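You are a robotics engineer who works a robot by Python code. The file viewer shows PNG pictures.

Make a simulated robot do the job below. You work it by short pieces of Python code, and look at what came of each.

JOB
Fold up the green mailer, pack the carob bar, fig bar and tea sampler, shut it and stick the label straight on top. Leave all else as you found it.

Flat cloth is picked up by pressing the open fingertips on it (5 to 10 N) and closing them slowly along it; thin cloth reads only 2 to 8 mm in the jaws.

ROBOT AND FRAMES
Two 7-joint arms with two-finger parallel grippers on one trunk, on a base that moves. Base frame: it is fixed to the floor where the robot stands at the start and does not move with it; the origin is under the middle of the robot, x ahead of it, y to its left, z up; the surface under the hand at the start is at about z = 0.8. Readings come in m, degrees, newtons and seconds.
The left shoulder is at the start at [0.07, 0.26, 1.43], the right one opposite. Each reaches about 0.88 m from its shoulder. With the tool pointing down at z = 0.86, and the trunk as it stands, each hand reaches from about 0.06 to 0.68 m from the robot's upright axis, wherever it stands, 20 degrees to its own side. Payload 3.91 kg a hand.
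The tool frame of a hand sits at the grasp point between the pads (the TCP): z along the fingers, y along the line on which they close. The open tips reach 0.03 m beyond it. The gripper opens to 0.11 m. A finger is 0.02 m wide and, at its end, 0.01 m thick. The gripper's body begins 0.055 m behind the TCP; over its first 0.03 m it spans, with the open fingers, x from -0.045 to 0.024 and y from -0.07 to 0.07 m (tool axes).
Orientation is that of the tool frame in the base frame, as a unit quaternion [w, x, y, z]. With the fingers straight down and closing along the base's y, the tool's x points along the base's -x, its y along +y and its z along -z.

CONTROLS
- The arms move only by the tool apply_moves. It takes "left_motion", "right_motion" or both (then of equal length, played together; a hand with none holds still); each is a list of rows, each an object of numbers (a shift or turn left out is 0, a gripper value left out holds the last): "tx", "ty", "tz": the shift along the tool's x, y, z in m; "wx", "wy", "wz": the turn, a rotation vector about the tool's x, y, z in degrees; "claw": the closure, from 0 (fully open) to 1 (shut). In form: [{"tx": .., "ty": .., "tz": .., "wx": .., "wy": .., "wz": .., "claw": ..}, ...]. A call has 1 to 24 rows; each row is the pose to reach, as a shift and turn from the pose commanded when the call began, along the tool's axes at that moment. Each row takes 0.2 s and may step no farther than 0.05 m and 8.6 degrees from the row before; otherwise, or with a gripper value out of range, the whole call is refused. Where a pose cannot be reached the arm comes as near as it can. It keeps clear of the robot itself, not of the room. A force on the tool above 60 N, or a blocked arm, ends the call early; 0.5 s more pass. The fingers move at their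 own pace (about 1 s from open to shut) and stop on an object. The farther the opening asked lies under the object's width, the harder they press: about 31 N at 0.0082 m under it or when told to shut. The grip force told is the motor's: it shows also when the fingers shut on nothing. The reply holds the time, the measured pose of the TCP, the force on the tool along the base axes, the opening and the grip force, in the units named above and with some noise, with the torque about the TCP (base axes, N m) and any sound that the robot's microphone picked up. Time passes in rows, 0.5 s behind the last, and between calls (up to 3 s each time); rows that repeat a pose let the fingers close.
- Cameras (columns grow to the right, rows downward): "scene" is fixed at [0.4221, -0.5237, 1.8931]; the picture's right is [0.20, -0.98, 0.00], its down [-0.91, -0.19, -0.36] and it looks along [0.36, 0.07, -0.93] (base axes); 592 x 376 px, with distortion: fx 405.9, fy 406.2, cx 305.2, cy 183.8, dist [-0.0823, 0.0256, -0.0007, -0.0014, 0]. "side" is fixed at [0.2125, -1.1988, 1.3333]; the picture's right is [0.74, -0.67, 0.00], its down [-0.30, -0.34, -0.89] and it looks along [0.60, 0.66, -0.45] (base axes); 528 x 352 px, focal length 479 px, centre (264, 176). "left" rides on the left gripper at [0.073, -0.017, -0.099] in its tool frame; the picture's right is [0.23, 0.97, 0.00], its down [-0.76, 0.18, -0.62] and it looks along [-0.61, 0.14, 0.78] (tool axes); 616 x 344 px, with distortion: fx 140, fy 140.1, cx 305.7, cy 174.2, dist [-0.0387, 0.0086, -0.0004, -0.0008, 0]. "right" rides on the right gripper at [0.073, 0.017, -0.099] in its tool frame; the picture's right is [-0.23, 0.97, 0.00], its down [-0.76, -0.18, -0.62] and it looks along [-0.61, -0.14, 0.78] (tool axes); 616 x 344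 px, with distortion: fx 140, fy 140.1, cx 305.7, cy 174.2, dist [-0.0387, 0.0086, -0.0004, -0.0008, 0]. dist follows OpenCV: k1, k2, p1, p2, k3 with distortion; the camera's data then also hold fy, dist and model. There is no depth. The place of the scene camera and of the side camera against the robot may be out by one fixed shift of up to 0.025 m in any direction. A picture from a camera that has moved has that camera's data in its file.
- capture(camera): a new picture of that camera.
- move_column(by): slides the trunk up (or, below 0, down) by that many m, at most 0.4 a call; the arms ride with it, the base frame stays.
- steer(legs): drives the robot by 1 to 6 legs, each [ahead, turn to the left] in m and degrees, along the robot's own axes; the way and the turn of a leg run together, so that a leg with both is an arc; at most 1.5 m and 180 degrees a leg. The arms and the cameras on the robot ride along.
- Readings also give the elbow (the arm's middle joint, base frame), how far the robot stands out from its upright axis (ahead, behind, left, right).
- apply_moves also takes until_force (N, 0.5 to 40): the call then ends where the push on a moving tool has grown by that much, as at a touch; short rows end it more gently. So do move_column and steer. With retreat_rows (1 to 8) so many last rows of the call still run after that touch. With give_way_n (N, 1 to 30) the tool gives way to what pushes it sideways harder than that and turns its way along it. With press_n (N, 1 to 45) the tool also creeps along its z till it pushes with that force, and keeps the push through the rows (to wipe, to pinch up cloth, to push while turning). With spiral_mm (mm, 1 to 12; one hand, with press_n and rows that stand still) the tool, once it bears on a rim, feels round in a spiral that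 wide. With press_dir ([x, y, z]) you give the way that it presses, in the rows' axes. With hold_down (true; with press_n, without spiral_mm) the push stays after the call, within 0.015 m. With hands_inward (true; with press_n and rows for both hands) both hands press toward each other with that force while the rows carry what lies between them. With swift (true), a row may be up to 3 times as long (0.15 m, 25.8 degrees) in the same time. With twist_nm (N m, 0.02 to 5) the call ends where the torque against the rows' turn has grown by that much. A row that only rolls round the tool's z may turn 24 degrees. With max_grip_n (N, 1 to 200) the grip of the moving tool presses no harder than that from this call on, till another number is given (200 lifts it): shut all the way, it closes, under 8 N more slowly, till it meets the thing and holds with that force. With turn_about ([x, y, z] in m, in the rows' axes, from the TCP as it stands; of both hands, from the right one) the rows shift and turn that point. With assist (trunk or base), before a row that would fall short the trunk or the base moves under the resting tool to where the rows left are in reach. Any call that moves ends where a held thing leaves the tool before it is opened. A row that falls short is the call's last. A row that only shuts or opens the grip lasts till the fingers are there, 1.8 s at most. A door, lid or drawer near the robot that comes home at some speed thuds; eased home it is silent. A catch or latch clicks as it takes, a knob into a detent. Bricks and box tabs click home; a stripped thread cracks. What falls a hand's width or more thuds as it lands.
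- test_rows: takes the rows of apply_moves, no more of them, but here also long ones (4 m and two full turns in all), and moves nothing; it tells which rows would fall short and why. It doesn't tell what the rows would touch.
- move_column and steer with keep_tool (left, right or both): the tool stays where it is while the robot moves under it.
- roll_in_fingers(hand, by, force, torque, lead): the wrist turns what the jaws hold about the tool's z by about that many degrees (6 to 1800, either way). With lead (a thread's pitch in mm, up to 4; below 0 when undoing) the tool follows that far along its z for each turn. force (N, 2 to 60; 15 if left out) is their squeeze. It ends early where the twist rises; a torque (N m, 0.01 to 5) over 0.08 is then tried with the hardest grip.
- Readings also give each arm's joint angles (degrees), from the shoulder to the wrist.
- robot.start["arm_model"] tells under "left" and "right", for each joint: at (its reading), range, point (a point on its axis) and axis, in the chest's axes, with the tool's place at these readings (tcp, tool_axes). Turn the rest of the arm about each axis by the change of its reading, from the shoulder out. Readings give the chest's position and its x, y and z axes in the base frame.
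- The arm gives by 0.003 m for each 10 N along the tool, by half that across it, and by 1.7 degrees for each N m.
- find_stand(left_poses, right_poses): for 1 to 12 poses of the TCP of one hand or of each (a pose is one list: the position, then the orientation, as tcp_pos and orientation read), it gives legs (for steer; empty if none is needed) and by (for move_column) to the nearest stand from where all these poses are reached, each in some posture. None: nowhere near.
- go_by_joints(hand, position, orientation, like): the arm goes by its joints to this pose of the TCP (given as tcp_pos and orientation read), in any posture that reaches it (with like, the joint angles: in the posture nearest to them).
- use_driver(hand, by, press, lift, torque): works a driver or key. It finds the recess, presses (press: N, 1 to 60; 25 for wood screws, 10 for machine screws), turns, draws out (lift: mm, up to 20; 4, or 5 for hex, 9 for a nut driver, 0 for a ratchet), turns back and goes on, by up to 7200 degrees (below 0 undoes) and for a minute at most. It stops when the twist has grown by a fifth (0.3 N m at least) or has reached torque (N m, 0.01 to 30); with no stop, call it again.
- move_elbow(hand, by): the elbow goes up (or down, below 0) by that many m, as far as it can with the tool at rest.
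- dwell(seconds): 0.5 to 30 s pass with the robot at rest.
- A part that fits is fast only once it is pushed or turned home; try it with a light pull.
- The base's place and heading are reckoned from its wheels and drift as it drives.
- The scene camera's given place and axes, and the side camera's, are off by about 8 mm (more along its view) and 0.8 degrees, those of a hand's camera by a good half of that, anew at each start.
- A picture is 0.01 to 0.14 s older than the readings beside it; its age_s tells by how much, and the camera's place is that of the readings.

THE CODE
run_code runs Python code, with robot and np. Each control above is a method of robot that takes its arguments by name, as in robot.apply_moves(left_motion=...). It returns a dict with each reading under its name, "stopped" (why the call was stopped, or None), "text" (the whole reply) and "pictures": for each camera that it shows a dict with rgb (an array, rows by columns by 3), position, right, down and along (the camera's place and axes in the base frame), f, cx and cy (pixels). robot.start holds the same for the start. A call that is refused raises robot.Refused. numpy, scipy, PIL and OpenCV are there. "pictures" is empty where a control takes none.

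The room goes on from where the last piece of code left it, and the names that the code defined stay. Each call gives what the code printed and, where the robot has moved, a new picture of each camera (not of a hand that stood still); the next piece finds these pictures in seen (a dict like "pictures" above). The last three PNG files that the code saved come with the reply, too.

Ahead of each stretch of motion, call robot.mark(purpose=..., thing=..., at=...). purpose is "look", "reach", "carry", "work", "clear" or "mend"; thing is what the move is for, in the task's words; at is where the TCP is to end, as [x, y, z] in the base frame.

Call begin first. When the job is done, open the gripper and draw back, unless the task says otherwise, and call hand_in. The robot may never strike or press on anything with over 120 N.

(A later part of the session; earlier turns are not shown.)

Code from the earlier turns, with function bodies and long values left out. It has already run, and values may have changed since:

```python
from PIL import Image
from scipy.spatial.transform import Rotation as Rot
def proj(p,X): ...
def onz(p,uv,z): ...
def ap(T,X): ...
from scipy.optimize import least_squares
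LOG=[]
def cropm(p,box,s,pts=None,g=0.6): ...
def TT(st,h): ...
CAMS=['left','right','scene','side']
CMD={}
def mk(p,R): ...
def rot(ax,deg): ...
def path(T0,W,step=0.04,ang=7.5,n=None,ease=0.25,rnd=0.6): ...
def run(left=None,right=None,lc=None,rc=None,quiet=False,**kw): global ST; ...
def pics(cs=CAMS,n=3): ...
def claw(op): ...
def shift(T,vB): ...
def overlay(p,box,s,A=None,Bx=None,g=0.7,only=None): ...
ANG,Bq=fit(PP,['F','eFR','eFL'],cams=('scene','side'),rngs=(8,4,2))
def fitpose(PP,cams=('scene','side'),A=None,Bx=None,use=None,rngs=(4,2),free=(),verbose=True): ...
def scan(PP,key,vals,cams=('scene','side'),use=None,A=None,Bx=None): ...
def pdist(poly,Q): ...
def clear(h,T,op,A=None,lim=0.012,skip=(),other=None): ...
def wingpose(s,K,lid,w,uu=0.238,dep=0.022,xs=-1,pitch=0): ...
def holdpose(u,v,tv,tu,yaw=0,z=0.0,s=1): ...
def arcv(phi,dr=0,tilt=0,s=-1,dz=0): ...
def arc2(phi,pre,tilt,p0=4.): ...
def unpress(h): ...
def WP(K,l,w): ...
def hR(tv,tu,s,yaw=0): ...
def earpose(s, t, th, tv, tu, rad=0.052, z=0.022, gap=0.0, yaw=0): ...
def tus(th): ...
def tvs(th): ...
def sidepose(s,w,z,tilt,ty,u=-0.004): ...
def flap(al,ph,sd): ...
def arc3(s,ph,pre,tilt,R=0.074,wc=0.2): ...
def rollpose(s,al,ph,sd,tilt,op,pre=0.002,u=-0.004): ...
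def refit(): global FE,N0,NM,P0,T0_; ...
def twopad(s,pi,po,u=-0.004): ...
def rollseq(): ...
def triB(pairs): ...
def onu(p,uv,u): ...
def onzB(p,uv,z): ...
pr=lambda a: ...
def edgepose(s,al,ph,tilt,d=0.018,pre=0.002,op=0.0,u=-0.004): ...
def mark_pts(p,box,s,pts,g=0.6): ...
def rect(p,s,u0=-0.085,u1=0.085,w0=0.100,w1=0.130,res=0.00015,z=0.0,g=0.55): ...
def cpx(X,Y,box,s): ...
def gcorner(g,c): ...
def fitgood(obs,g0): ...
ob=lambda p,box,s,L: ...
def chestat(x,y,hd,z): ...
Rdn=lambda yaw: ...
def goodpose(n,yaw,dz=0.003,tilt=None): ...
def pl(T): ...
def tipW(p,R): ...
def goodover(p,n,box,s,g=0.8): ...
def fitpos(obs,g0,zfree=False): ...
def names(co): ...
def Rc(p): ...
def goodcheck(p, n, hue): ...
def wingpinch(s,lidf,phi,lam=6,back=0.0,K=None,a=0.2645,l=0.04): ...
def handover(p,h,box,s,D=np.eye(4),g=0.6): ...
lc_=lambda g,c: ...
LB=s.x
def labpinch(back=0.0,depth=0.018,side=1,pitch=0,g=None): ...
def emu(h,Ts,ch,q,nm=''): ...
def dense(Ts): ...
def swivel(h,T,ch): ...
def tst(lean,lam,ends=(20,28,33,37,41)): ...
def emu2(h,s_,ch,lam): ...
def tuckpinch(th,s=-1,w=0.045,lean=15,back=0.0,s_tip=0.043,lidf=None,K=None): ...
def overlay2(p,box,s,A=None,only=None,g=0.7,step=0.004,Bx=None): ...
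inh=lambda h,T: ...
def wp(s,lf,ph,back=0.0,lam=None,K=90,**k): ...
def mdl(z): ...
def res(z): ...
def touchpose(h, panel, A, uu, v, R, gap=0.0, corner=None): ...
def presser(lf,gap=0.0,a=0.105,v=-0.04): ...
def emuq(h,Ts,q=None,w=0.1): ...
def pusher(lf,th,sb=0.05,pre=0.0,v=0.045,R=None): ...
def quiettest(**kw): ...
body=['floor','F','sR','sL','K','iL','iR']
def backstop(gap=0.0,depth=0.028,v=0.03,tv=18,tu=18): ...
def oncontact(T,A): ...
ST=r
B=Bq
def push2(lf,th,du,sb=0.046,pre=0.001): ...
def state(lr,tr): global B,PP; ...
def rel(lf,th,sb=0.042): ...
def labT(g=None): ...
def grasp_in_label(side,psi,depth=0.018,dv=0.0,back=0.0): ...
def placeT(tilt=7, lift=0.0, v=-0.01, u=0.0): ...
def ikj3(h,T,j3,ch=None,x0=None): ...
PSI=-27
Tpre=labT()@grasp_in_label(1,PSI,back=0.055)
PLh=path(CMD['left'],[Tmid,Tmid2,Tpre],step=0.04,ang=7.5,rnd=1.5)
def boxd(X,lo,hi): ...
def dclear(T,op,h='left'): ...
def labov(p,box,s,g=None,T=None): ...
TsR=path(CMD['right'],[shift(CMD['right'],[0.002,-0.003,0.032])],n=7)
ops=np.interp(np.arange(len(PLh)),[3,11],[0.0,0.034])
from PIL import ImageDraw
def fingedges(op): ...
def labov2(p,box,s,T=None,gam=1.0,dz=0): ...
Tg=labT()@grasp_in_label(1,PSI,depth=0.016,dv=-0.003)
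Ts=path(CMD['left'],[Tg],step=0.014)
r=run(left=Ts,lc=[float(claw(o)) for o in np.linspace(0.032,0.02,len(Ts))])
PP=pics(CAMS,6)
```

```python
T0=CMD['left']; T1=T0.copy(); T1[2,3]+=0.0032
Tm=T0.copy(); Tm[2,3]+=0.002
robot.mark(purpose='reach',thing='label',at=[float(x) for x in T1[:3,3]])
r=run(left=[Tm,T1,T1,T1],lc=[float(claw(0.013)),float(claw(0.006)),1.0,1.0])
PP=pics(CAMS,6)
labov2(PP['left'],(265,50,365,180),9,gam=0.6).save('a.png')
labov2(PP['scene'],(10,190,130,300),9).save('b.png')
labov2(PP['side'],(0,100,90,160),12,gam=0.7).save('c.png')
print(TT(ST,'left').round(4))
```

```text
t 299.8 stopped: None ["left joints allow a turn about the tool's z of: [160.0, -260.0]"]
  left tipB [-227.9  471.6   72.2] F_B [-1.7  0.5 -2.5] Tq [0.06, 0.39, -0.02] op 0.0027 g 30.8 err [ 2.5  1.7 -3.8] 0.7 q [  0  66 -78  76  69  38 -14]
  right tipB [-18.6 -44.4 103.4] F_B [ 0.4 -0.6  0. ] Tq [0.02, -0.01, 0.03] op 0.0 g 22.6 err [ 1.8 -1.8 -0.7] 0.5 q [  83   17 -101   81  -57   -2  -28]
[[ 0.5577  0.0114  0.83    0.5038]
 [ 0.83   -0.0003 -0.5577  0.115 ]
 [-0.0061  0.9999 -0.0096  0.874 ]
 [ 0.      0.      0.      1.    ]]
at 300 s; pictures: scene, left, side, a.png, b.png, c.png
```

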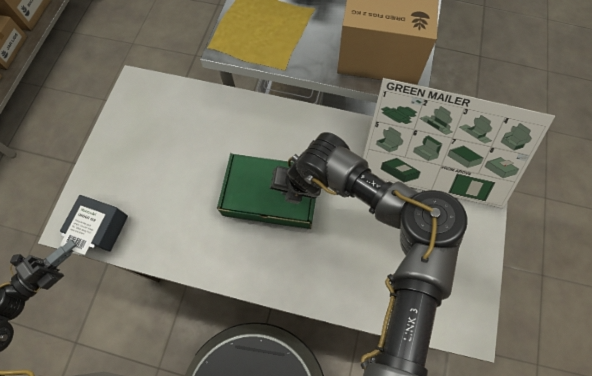

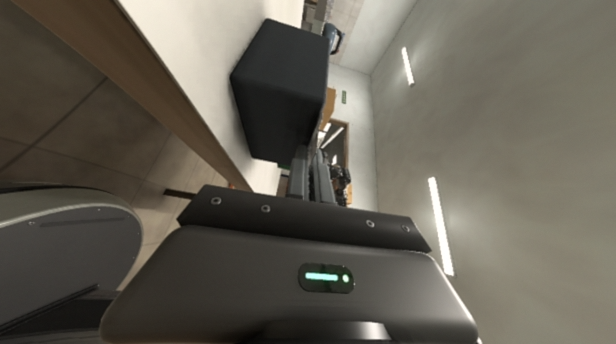

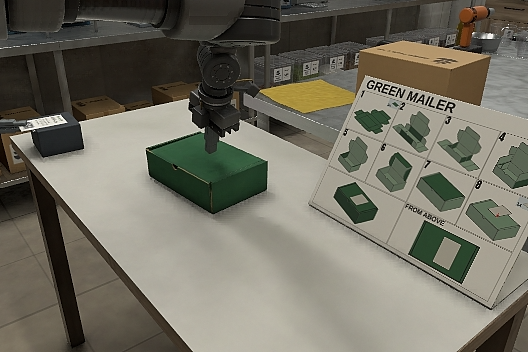

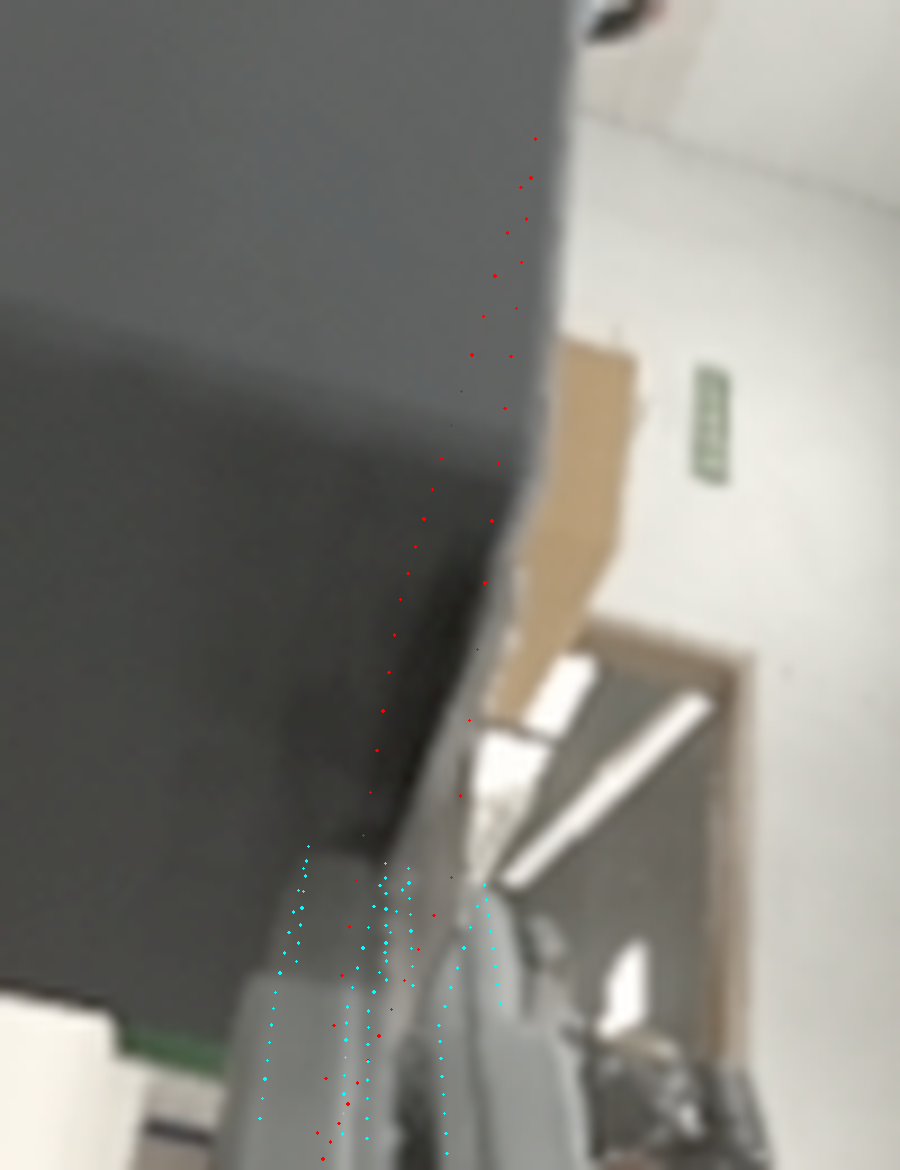

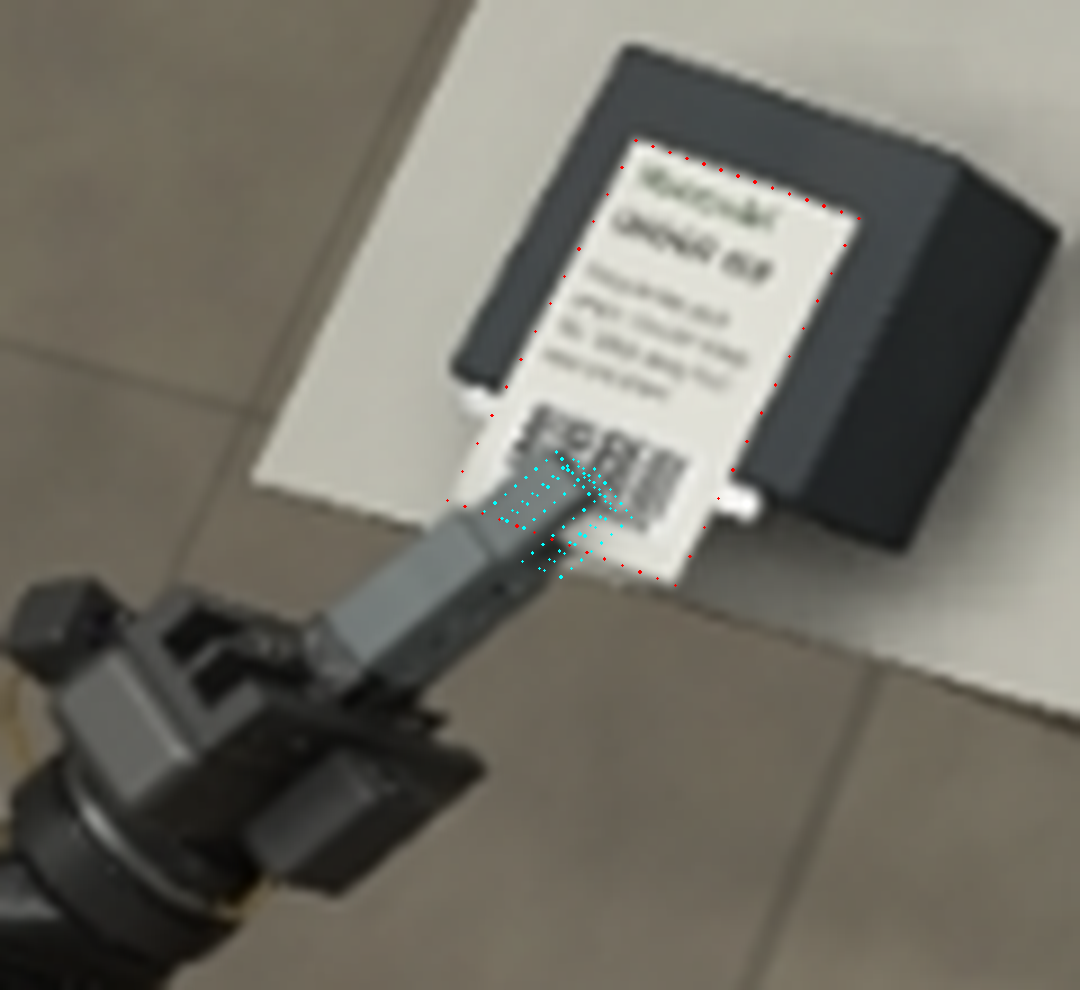

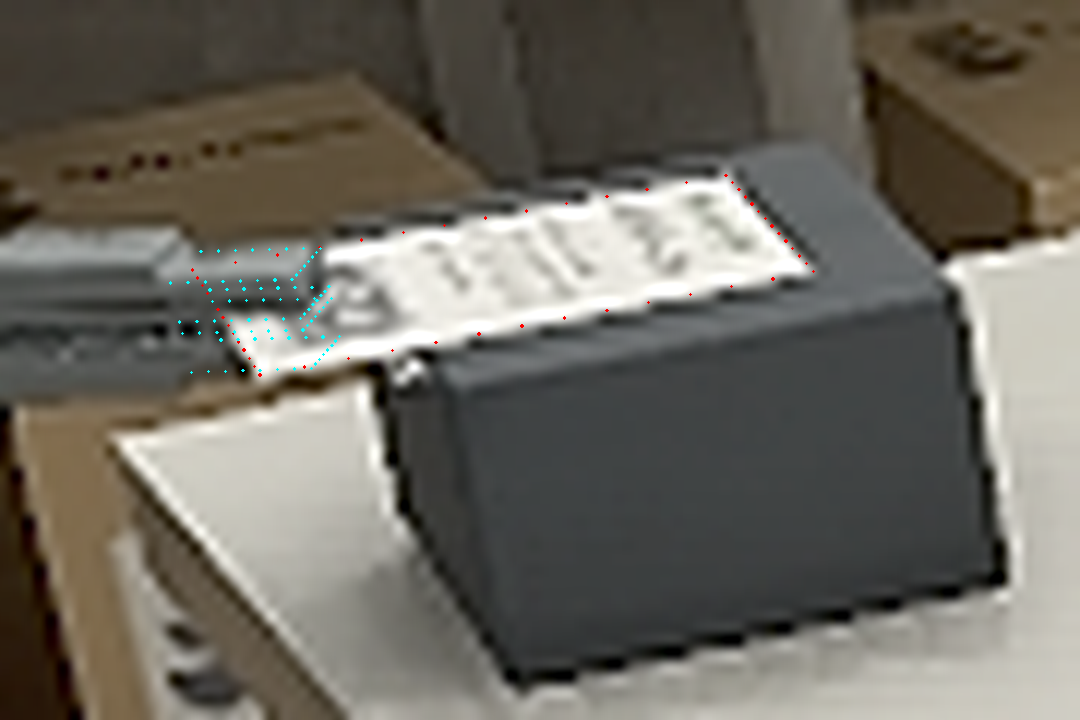

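```python
GRASP=np.linalg.inv(TT(ST,'left'))@labT()
T0=CMD['left']; ex=labT()[:3,0]
def mv(T,d): T=T.copy(); T[:3,3]+=np.array(d,float); return T
Ts=[mv(T0,-ex*a+[0,0,b]) for a,b in ((0.002,0.0007),(0.005,0.002),(0.009,0.0045),(0.013,0.008),(0.016,0.012),(0.018,0.016))]
print(quiettest(left=Ts))
robot.mark(purpose='carry',thing='label',at=[float(x) for x in Ts[-1][:3,3]])
r=run(left=Ts,until_force=12.0)
PP=pics(CAMS,6)
TLab=TT(ST,'left')@GRASP
labov2(PP['left'],(265,30,385,180),7,T=TLab,gam=0.6).save('a.png')
labov2(PP['scene'],(10,190,130,300),9,T=TLab).save('b.png')
labov2(PP['side'],(0,100,90,160),12,T=TLab,gam=0.7).save('c.png')
```

```text
every row is in reach
t 301.3 stopped: stopped in row 5 (left hand): the force on the tool changed by as much as was asked; the commanded pose now lies on the row's line, as far along as the tool got ["left joints allow a turn about the tool's z of: [160.0, -260.0]", "stopped in row 5 (left hand): the force on the tool changed by as much as was asked; the commanded pose now lies on the row's line, as far along as the tool got"]
  left tipB [-240.9  475.1   73.7] F_B [-8.7  1.4 -6.2] Tq [0.08, 0.39, -0.02] op 0.0027 g 30.5 err [0. 0. 0.] 0.0 q [ -1  67 -78  77  70  38 -14]
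  right tipB [-17.8 -43.6 104.1] F_B [ 0.4 -0.9 -0.6] Tq [-0.02, 0.01, 0.01] op 0.0 g 23.0 err [ 2.6 -1.1  0. ] 0.6 q [  83   17 -101   81  -57   -2  -28]
at 301 s; pictures: scene, left, side, a.png, b.png, c.png
```

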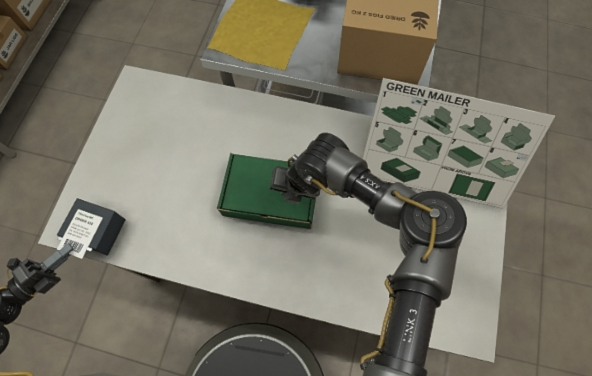

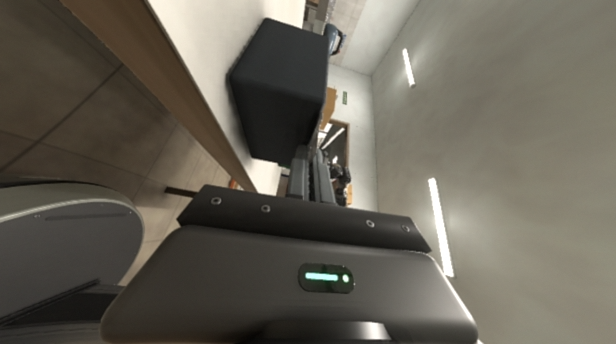

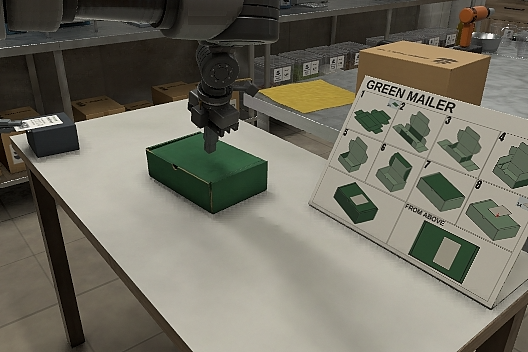

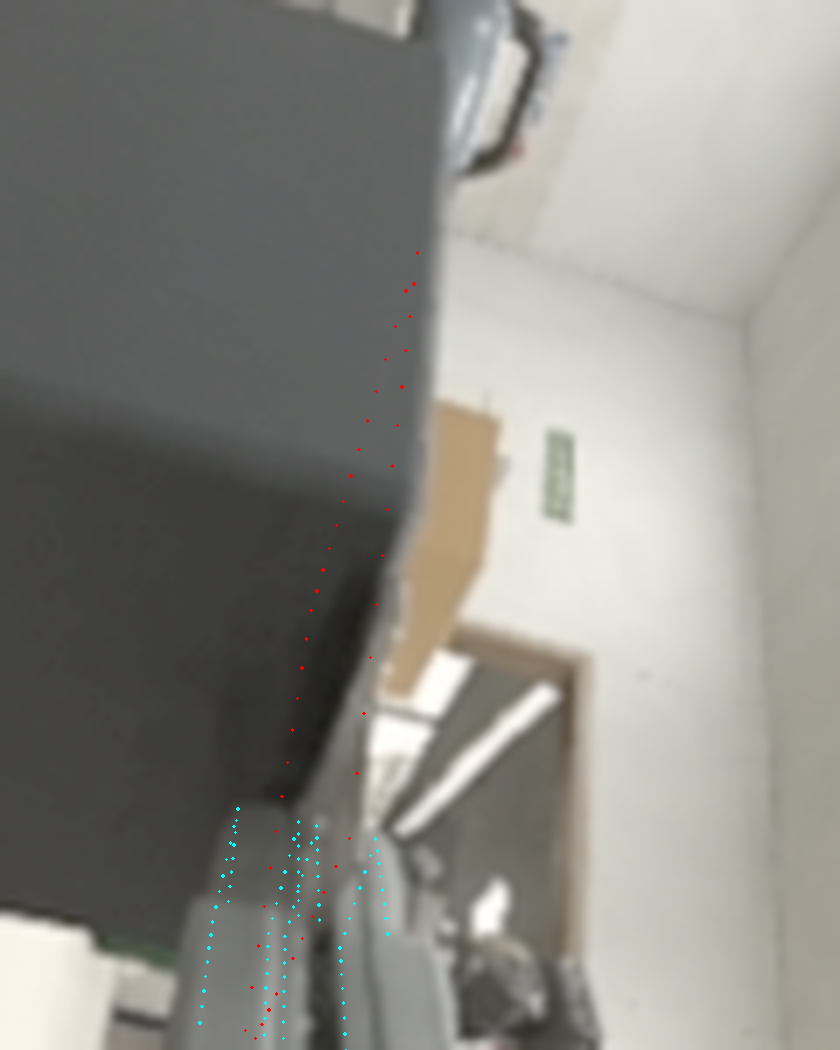

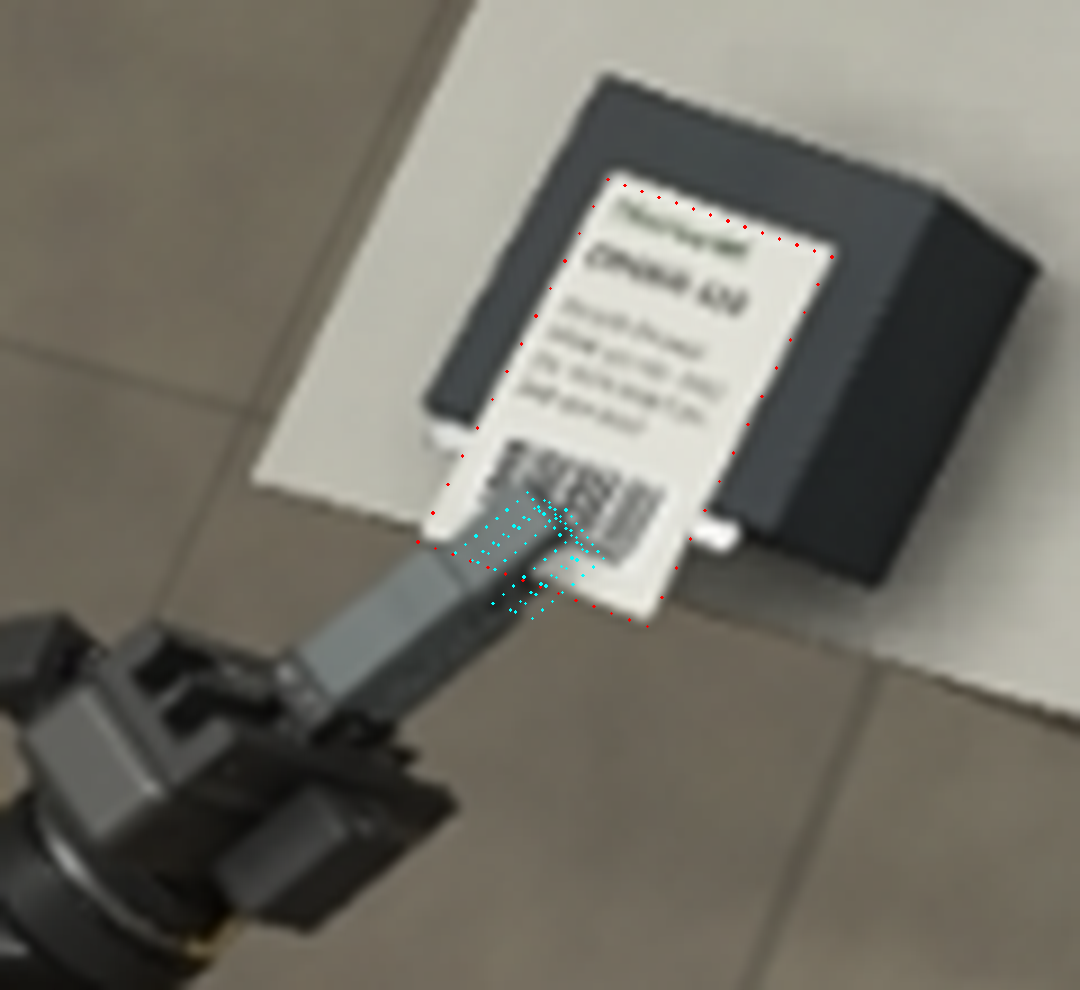

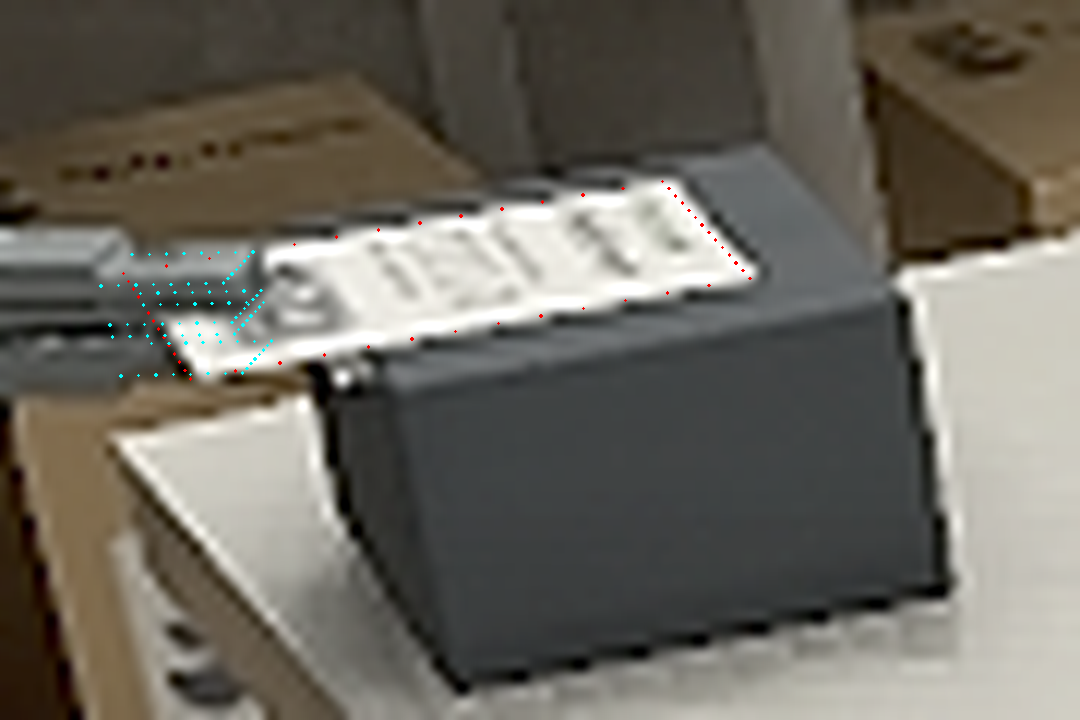

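```python
PP=pics(CAMS,10)
def gcrop(p,box,s,gam=0.6,grid=10):
    im=Image.fromarray((255*(p['rgb']/255.)**gam).astype(np.uint8)).crop(box).resize(((box[2]-box[0])*s,(box[3]-box[1])*s),Image.BICUBIC); d=ImageDraw.Draw(im)
    if grid:
        for x in range(-(-box[0]//grid)*grid,box[2],grid): d.line([((x+.5-box[0])*s,0),((x+.5-box[0])*s,10)],fill=(255,0,0)); d.text(((x+.5-box[0])*s+2,10),str(x),fill=(255,0,0))
        for y in range(-(-box[1]//grid)*grid,box[3],grid): d.line([(0,(y+.5-box[1])*s),(10,(y+.5-box[1])*s)],fill=(255,0,0)); d.text((12,(y+.5-box[1])*s),str(y),fill=(255,0,0))
    return im
gcrop(PP['left'],(220,5,350,200),6,0.5).save('a.png')
gcrop(PP['left'],(285,100,345,200),12,0.55).save('b.png')
gcrop(PP['side'],(480,165,528,215),20,1.0).save('c.png')
for l in LOG[-3:]: print(l['left_contact_force'],l['left_torque'],l['left_opening'])
```

```text
[-0.1, -0.1, 0.3] [-0.03, -0.03, 0.0] 0.0205
[-1.7, 0.4, -2.5] [0.06, 0.39, -0.02] 0.0027
[-8.8, 1.0, -6.2] [0.08, 0.39, -0.02] 0.0027
at 301 s; pictures: a.png, b.png, c.png
```

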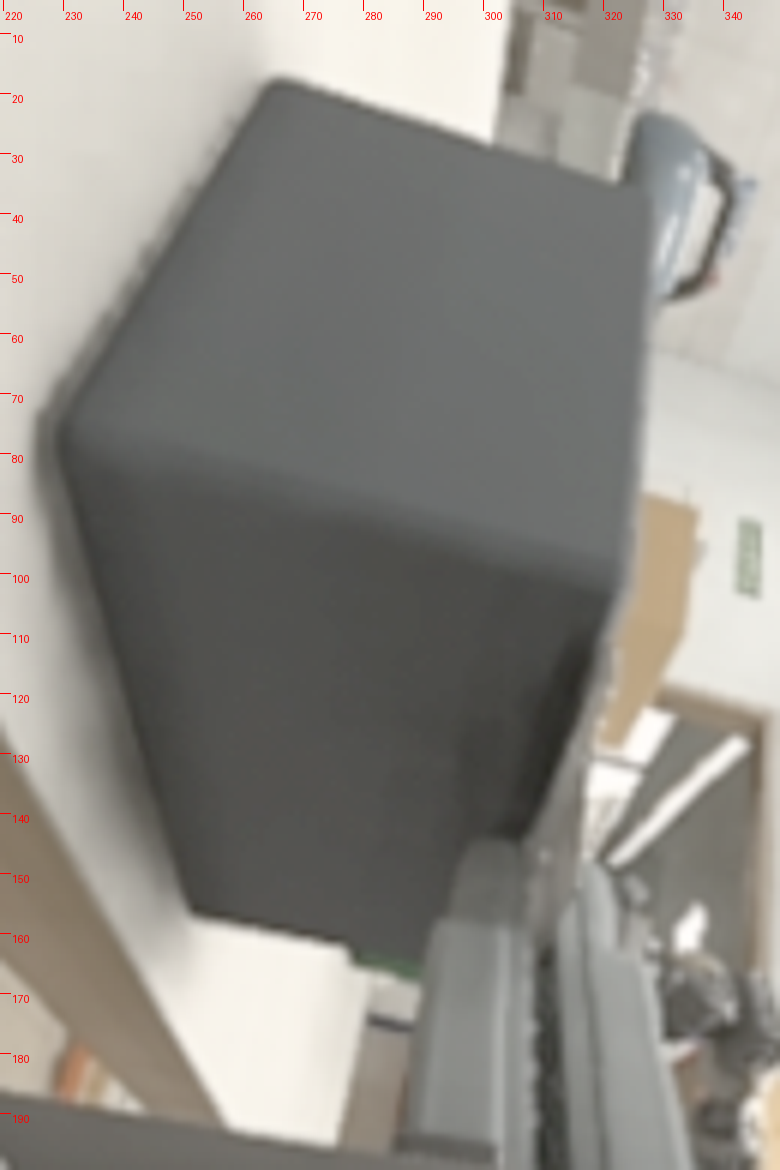

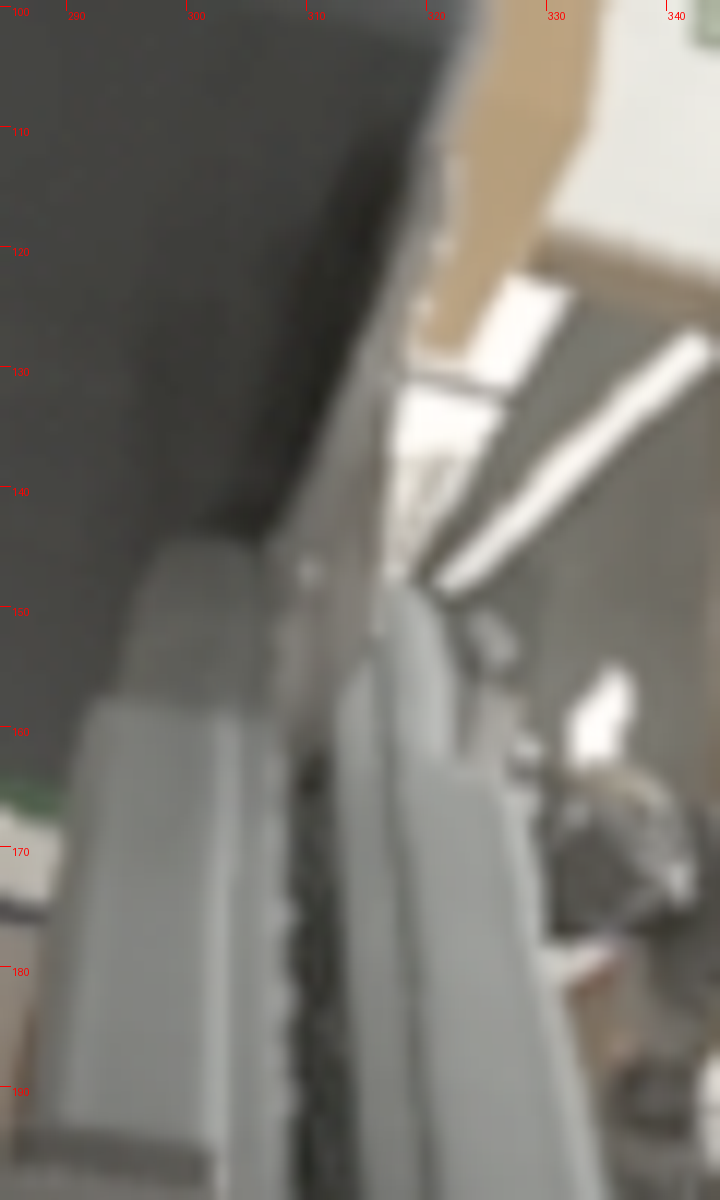

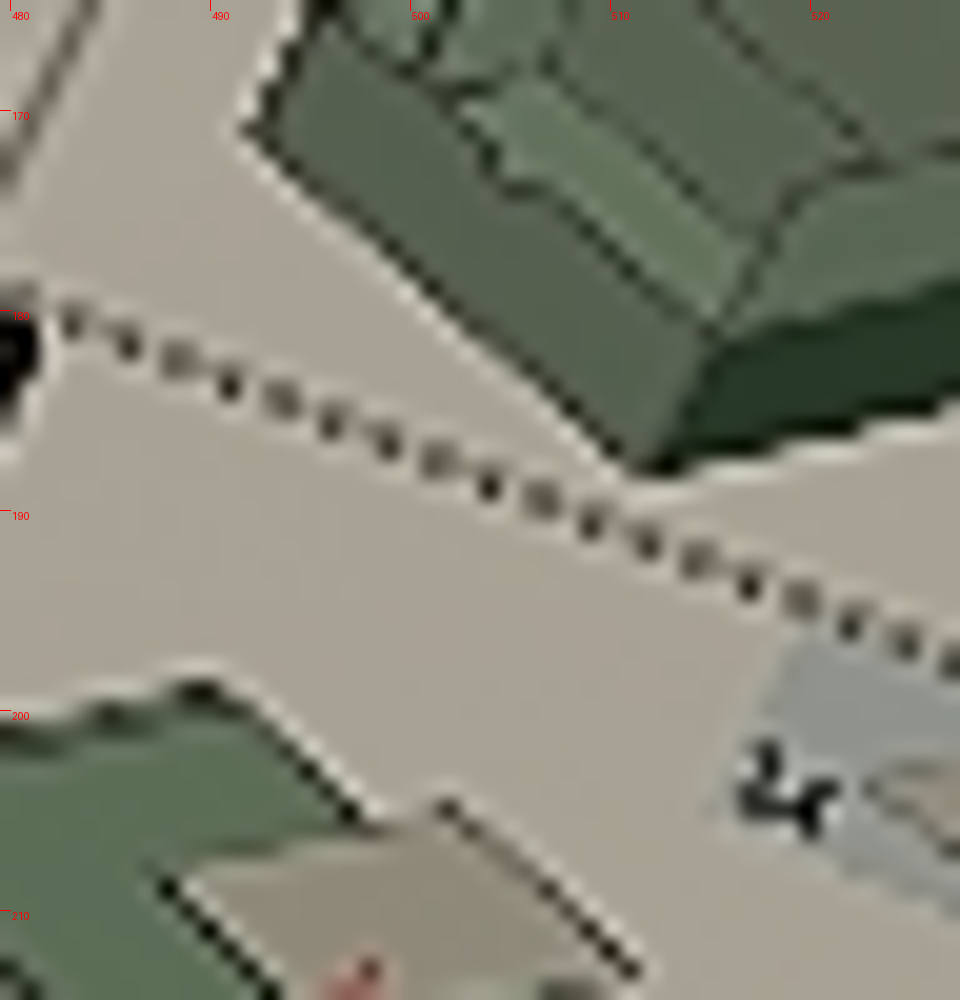

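```python
for h in ('left','right'):
    print(h,[(l['clock'],l[h+'_opening'],l[h+'_finger_force']) for l in LOG if l[h+'_finger_force']>10 and l[h+'_opening']>0.0005][:40])
pL=PP['left']
obs={'flb':(228.7,77),'frb':(251,156.7),'blb':(264.3,16),'blt':(329,37),'flt':(325.3,101.5)}
def corners(x):
    L,Wd,H=x[6:9]; return {'flb':[0,Wd/2,0],'frb':[0,-Wd/2,0],'blb':[L,Wd/2,0],'blt':[L,Wd/2,H],'flt':[0,Wd/2,H],'frt':[0,-Wd/2,H],'brt':[L,-Wd/2,H],'brb':[L,-Wd/2,0]}
so={'flt':(423/9+10-.5,405/9+190-.5),'blt':(604/9+10-.5,70/9+190-.5),'brt':(935/9+10-.5,187/9+190-.5),'brb':(1043/9+10-.5,270/9+190-.5),'frb':(877/9+10-.5,590/9+190-.5)}
def f(x):
    T=mk(x[:3],Rot.from_rotvec(x[3:6]).as_matrix()); C=corners(x)
    r=[proj(pL,ap(T,np.array(C[k])))+[2.1,0]-obs[k] for k in obs]+[proj(PP['scene'],ap(T,np.array(C[k]))+[x[9],x[10],0])-so[k] for k in so]
    return np.r_[np.ravel(r),(x[8]-0.0728)*1500,x[9:11]*50]
s=least_squares(f,[0.53,0.095,0.80,0,0,-0.12,0.11,0.115,0.073,0,0]); print(s.x.round(4),np.degrees(s.x[3:6]).round(1),s.fun.round(1))
TD=mk(s.x[:3],Rot.from_rotvec(s.x[3:6]).as_matrix())
print('pad corners in dispenser frame',(ap(np.linalg.inv(TD)@TT(ST,'left'),np.array([[.01,0,.03],[-.01,0,.03]]))*1000).round(1))
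for nm,px in (('bar right end',(715/9+10-.5,533/9+190-.5)),('bar left end',(450/9+10-.5,437/9+190-.5)),('label near right',(655/9+10-.5,622/9+190-.5))):
    X=onz(PP['scene'],px,0.873); print(nm,(ap(np.linalg.inv(TD),X-[s.x[9],s.x[10],0])*1000).round(1))
gcrop(PP['scene'],(50,225,105,270),20,2.2).save('c.png')
```

```text
left [(177.6, 0.0216, 30.2), (179.5, 0.0087, 31.1), (185.6, 0.0092, 31.1), (190.7, 0.0097, 11.5), (216.7, 0.0546, 14.5), (218.8, 0.0546, 14.8), (224.4, 0.0546, 14.6), (227.4, 0.0546, 15.0), (234.5, 0.0828, 14.6), (239.7, 0.0828, 14.4), (258.7, 0.0018, 31.1), (262.0, 0.0018, 31.2), (266.2, 0.0018, 32.0), (267.0, 0.0018, 30.9), (269.9, 0.0018, 31.2), (299.8, 0.0027, 30.8), (301.3, 0.0027, 30.5)]
right [(83.4, 0.0024, 30.8), (86.7, 0.0024, 30.6), (87.8, 0.0024, 30.7), (89.9, 0.0024, 31.3), (92.1, 0.0025, 30.7), (95.2, 0.0025, 31.2), (96.5, 0.0025, 31.2), (98.2, 0.0027, 30.8), (99.7, 0.0028, 30.6), (137.5, 0.0231, 17.2), (138.5, 0.0229, 16.2), (139.9, 0.0146, 24.5), (141.8, 0.0085, 31.3), (200.1, 0.0747, 14.8), (204.2, 0.0746, 14.4), (248.9, 0.0019, 30.9), (251.2, 0.0021, 31.3), (252.5, 0.0019, 31.0), (258.7, 0.002, 31.3), (262.0, 0.002, 30.7), (266.2, 0.002, 30.9)]
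[ 0.5312  0.0951  0.8021  0.0109  0.0362 -0.1125  0.1091  0.1149  0.0728 -0.001   0.0062] [ 0.6  2.1 -6.4] [-0.1 -0.2  0.6  0.1 -0.2 -0.2  0.   0.4 -0.   0.  -0.2  0.2  0.3  0.4  0.7  0.1 -0.6 -0.7 -0.2 -0.   0.1 -0.   0.3]
pad corners in dispenser frame [[-14.3  13.7  72.4]
 [-23.4  -4.   72.4]]
bar right end [[ -4.8 -43.   71.2]]
bar left end [[-5.  46.2 70.4]]
label near right [[-33.3 -38.5  70.1]]
at 301 s; pictures: c.png
```

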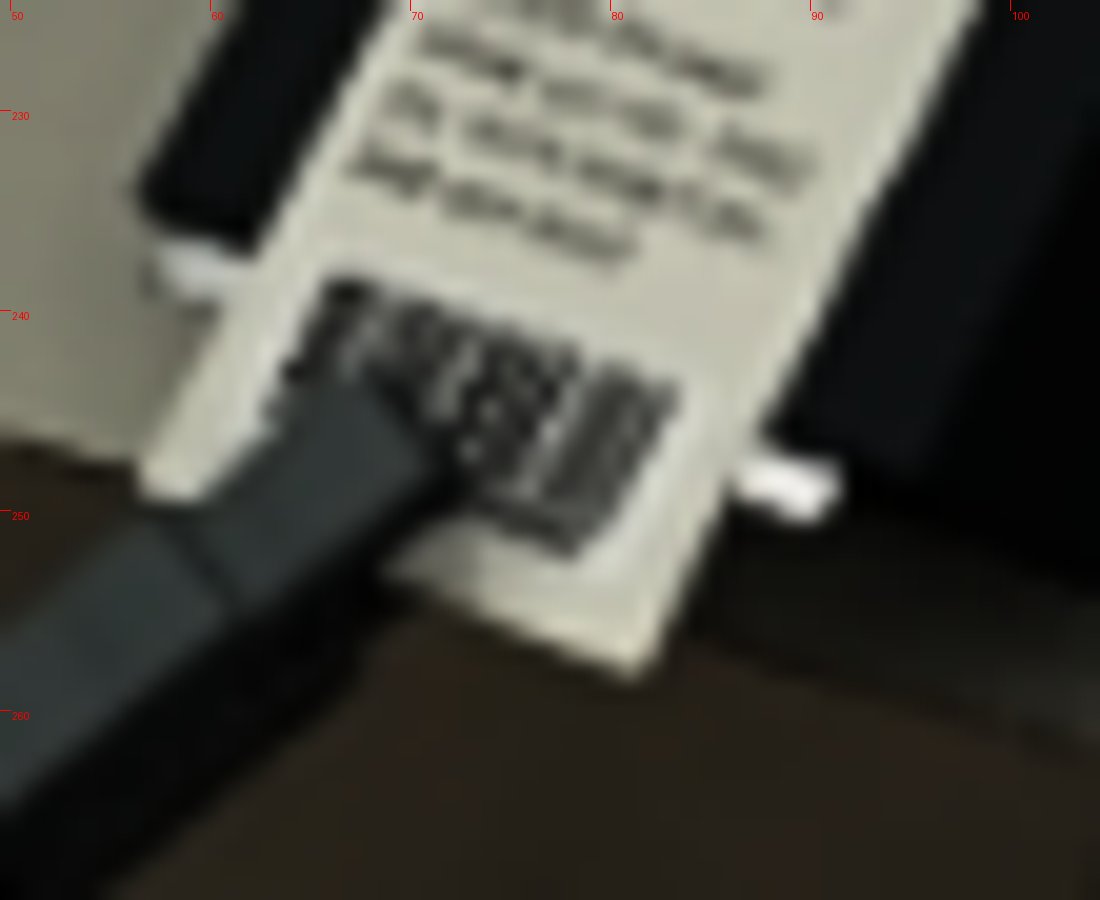

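```python
Tnow=TT(ST,'left'); print(Tnow.round(4))
TLab=Tnow@GRASP
piv=ap(TLab,[LB[4]/2,0,0]); ey=labT()[:3,1]
def about(T,p,axis,deg):
    R=rot(axis,deg); return mk(p+R@(T[:3,3]-p),R@T[:3,:3])
Ts=[mv(about(CMD['left'],piv,ey,a),-ex*0.0015) for a in (1.5,3,4.5,6,8,10,12)]
print(quiettest(left=Ts),[(T[:3,3]-CMD['left'][:3,3]).round(4) for T in Ts[-1:]])
robot.mark(purpose='work',thing='label',at=[float(x) for x in Ts[-1][:3,3]])
r=run(left=Ts,until_force=14.0)
PP=pics(CAMS,6)
TLab=TT(ST,'left')@GRASP
labov2(PP['left'],(220,5,385,200),5,T=TLab,gam=0.6).save('a.png')
labov2(PP['scene'],(10,190,130,300),9,T=TLab).save('b.png')
labov2(PP['side'],(0,100,90,160),12,T=TLab,gam=0.7).save('c.png')
```

```text
[[ 0.5534  0.0203  0.8327  0.4906]
 [ 0.8329 -0.002  -0.5535  0.1177]
 [-0.0096  0.9998 -0.018   0.8757]
 [ 0.      0.      0.      1.    ]]
every row is in reach [array([ 0.0014, -0.0002,  0.0256])]
t 303.3 stopped: None ["left joints allow a turn about the tool's z of: [150.0, -190.0]"]
  left tipB [-235.9  472.7   96.2] F_B [1.2 0.  0.4] Tq [-0.01, 0.01, 0.03] op 0.0 g 28.8 err [ 4.2 -2.1  1.9] 1.3 q [  3  78 -82  93  56  31 -18]
  right tipB [-19.1 -45.  103.4] F_B [ 0.5  0.4 -0.2] Tq [0.04, 0.0, 0.01] op 0.0 g 22.5 err [ 1.4 -2.4 -0.7] 0.5 q [  83   17 -101   81  -57   -2  -28]
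at 303 s; pictures: scene, left, side, a.png, b.png, c.png
```

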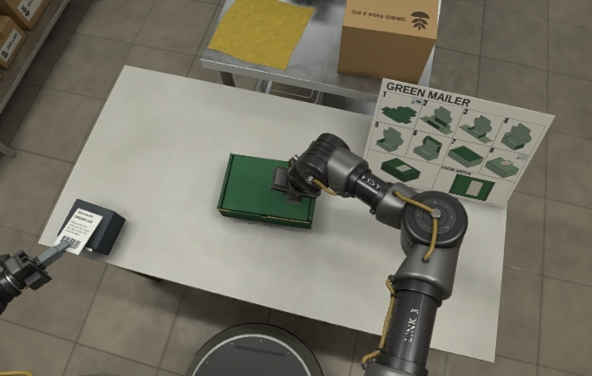

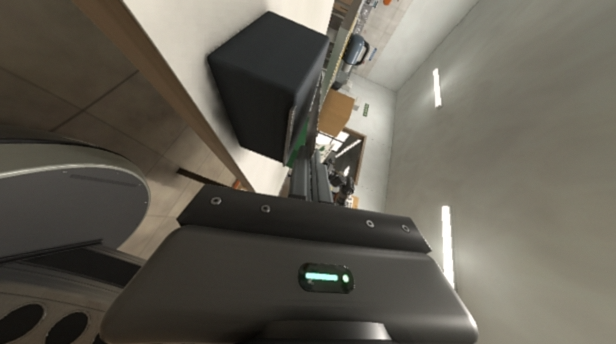

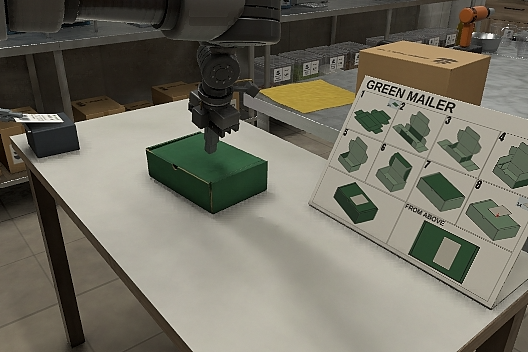

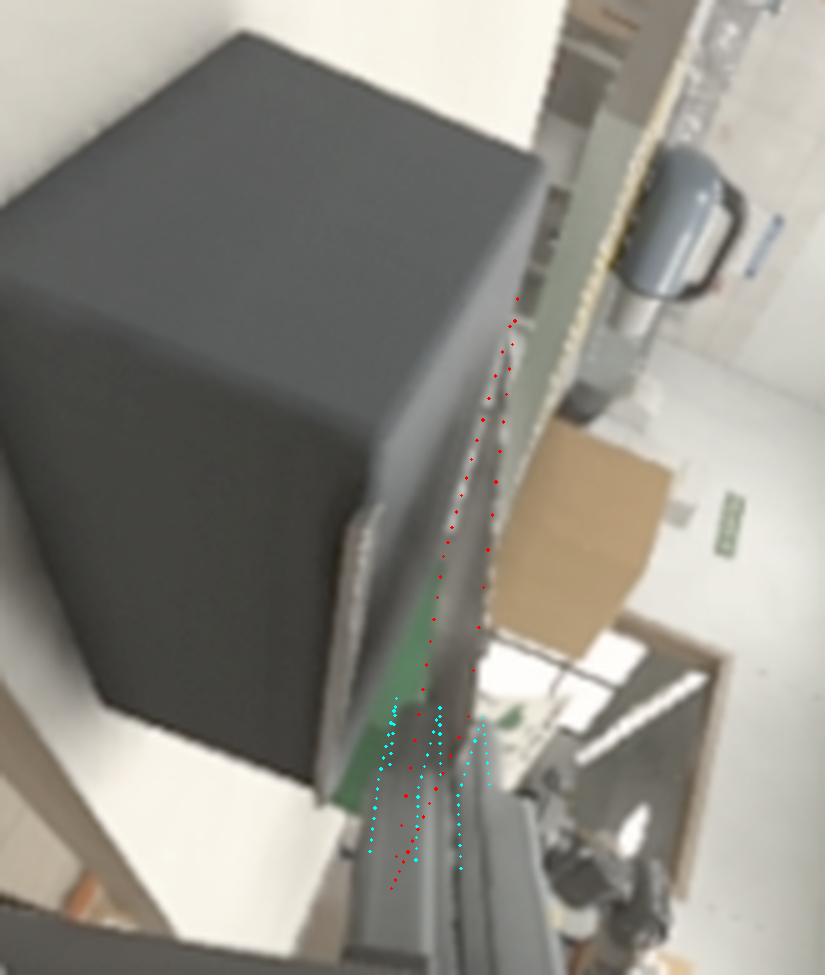

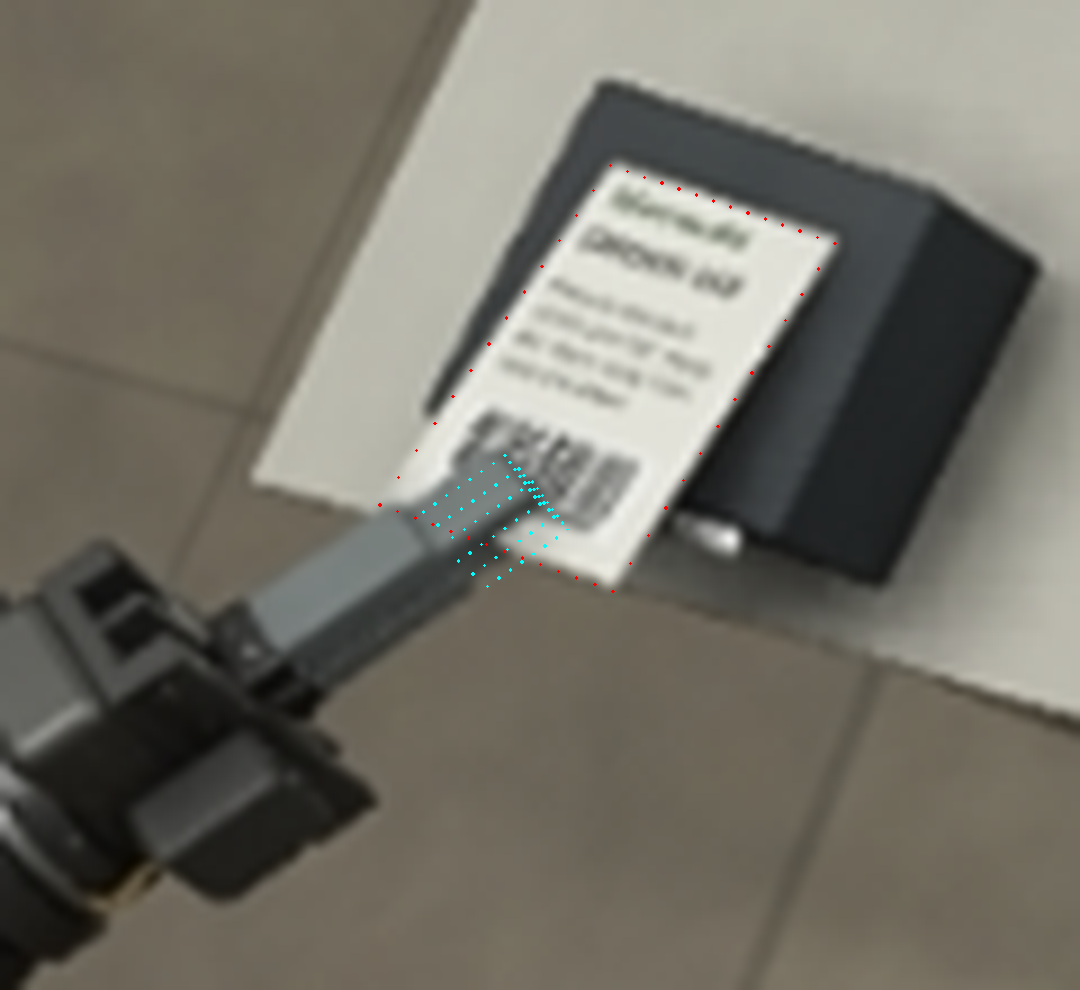

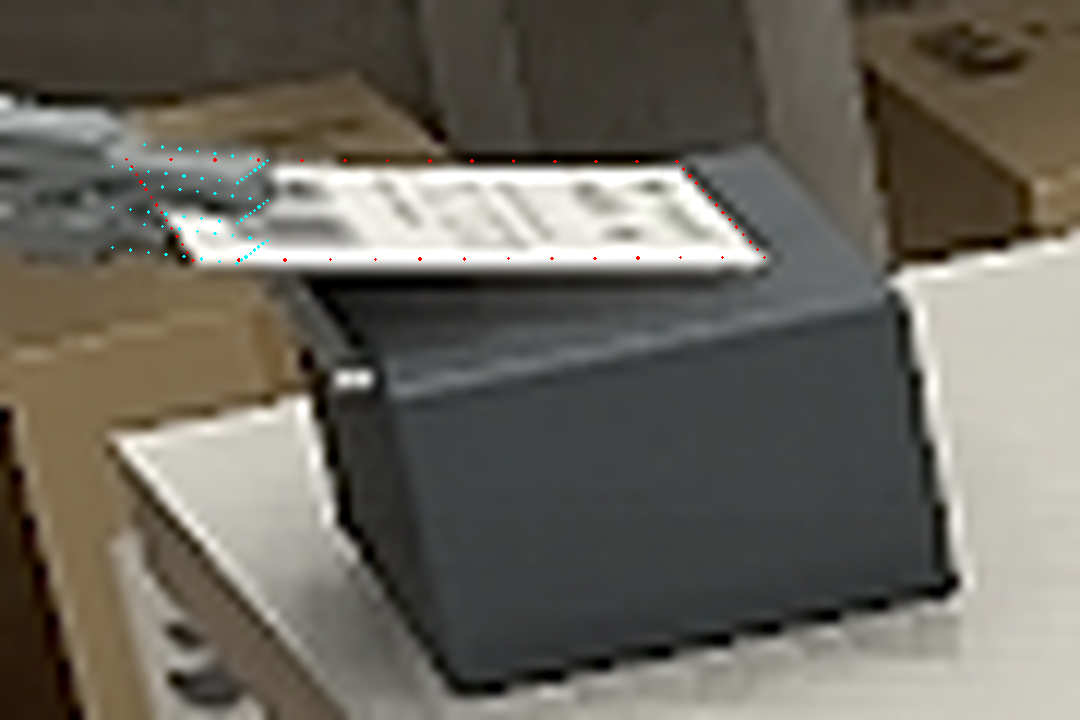

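```python
PP=pics(CAMS,8)
from scipy.ndimage import map_coordinates
def edgefit(p,Xa,Xb,out,n=14,rng=3.0,sign=-1,ch=None,t0=0.08,t1=0.92):
    # points on a bright-to-dark edge near the projected segment; returns 3D params and pixel points
    g=p['rgb'].astype(float); g=g.mean(2) if ch is None else g@np.array(ch,float)
    res=[]
    for t in np.linspace(t0,t1,n):
        X=Xa+(Xb-Xa)*t; a=proj(p,X); d=proj(p,X+(Xb-Xa)*0.01)-a; d/=np.linalg.norm(d); nn=np.array([-d[1],d[0]])
        if nn@(proj(p,X+out*0.002)-a)<0: nn=-nn
        ss=np.arange(-rng,rng+.01,0.1)
        pr=np.mean([map_coordinates(g,[(a[1]+k*d[1]+ss*nn[1]),(a[0]+k*d[0]+ss*nn[0])],order=3) for k in (-1,-.5,0,.5,1)],0)
        gr=sign*np.gradient(pr,ss); i=np.argmax(gr)
        if 2<i<len(ss)-3: res.append((X,a+ss[i]*nn,nn,gr[i],ss[i]))
    return res
def fitlabel(PP,T,cams,edges='LRF',free=(0,1,5),rng=2.5,thr=12,tr={}):
    l,w=LB[4]/2,LB[5]/2
    E={'L':([-l,w,0],[l,w,0],[0,1,0]),'R':([-l,-w,0],[l,-w,0],[0,-1,0]),'F':([l,-w,0],[l,w,0],[1,0,0]),'N':([-l,-w,0],[-l,w,0],[-1,0,0])}
    for it in range(2):
        D=[]
        for c in cams:
            for e in edges:
                a,b,o=[np.array(x,float) for x in E[e]]; t0,t1=tr.get((c,e),(0.08,0.92))
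                if t1<=t0: continue
                D+=[(c,e,ap(np.linalg.inv(T),X),px,nn) for X,px,nn,g,s in edgefit(PP[c],ap(T,a),ap(T,b),T[:3,:3]@o,rng=rng,t0=t0,t1=t1) if g>thr]
        def TT_(x):
            y=np.zeros(6); y[list(free)]=x; return T@mk(y[:3],Rot.from_rotvec(y[3:]).as_matrix())
        def f(x):
            Tn=TT_(x); return np.array([(proj(PP[c],ap(Tn,X))-px)@nn for c,e,X,px,nn in D])
        s=least_squares(f,np.zeros(len(free)),loss='soft_l1',f_scale=0.3,x_scale=0.001); T=TT_(s.x)
    print(cams,'n',len(D),'rms',s.fun.std().round(2),{(c,e):round(float(np.mean([r for r,d in zip(s.fun,D) if d[:2]==(c,e)])),2) for c,e in sorted({d[:2] for d in D})})
    return T
def relp(Ta,Tb):
    D=np.linalg.inv(Ta)@Tb; return (D[:3,3]*1000).round(1),np.degrees(Rot.from_matrix(D[:3,:3]).as_rotvec()).round(2)
TLab=TT(ST,'left')@GRASP
T1=fitlabel(PP,TLab,('scene',),tr={('scene','L'):(0.4,0.92)}); print(relp(TLab,T1))
A,Bq=fitpose(PP,('scene','side'),ANG,B,rngs=(4,3,2),use=body); print(relp(B,Bq)); B=Bq
print(scan(PP,'lid',np.arange(88,96,0.5),('side','right'),['lid'],ANG))
Image.fromarray(np.asarray(overlay(PP['right'],(170,0,420,200),4))).save('a.png')
Image.fromarray(np.asarray(overlay(PP['scene'],(205,140,330,240),8))).save('b.png')
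```

```text
('scene',) n 42 rms 0.09 {('scene', 'F'): 0.0, ('scene', 'L'): -0.08, ('scene', 'R'): -0.08}
(array([1.1, 0.1, 0. ]), array([-0.  ,  0.  , -0.23]))
('scene', 'side') shift [0.93 0.39 0.28] {} med 0.69 mean -0.31 [65, 77]
(array([0.9, 0.4, 0. ]), array([0.  , 0.  , 0.28]))
lid {'side': (93.0, 22.0), 'right': (91.0, 25.3)} all 91.5
91.5
at 303 s; pictures: a.png, b.png
```

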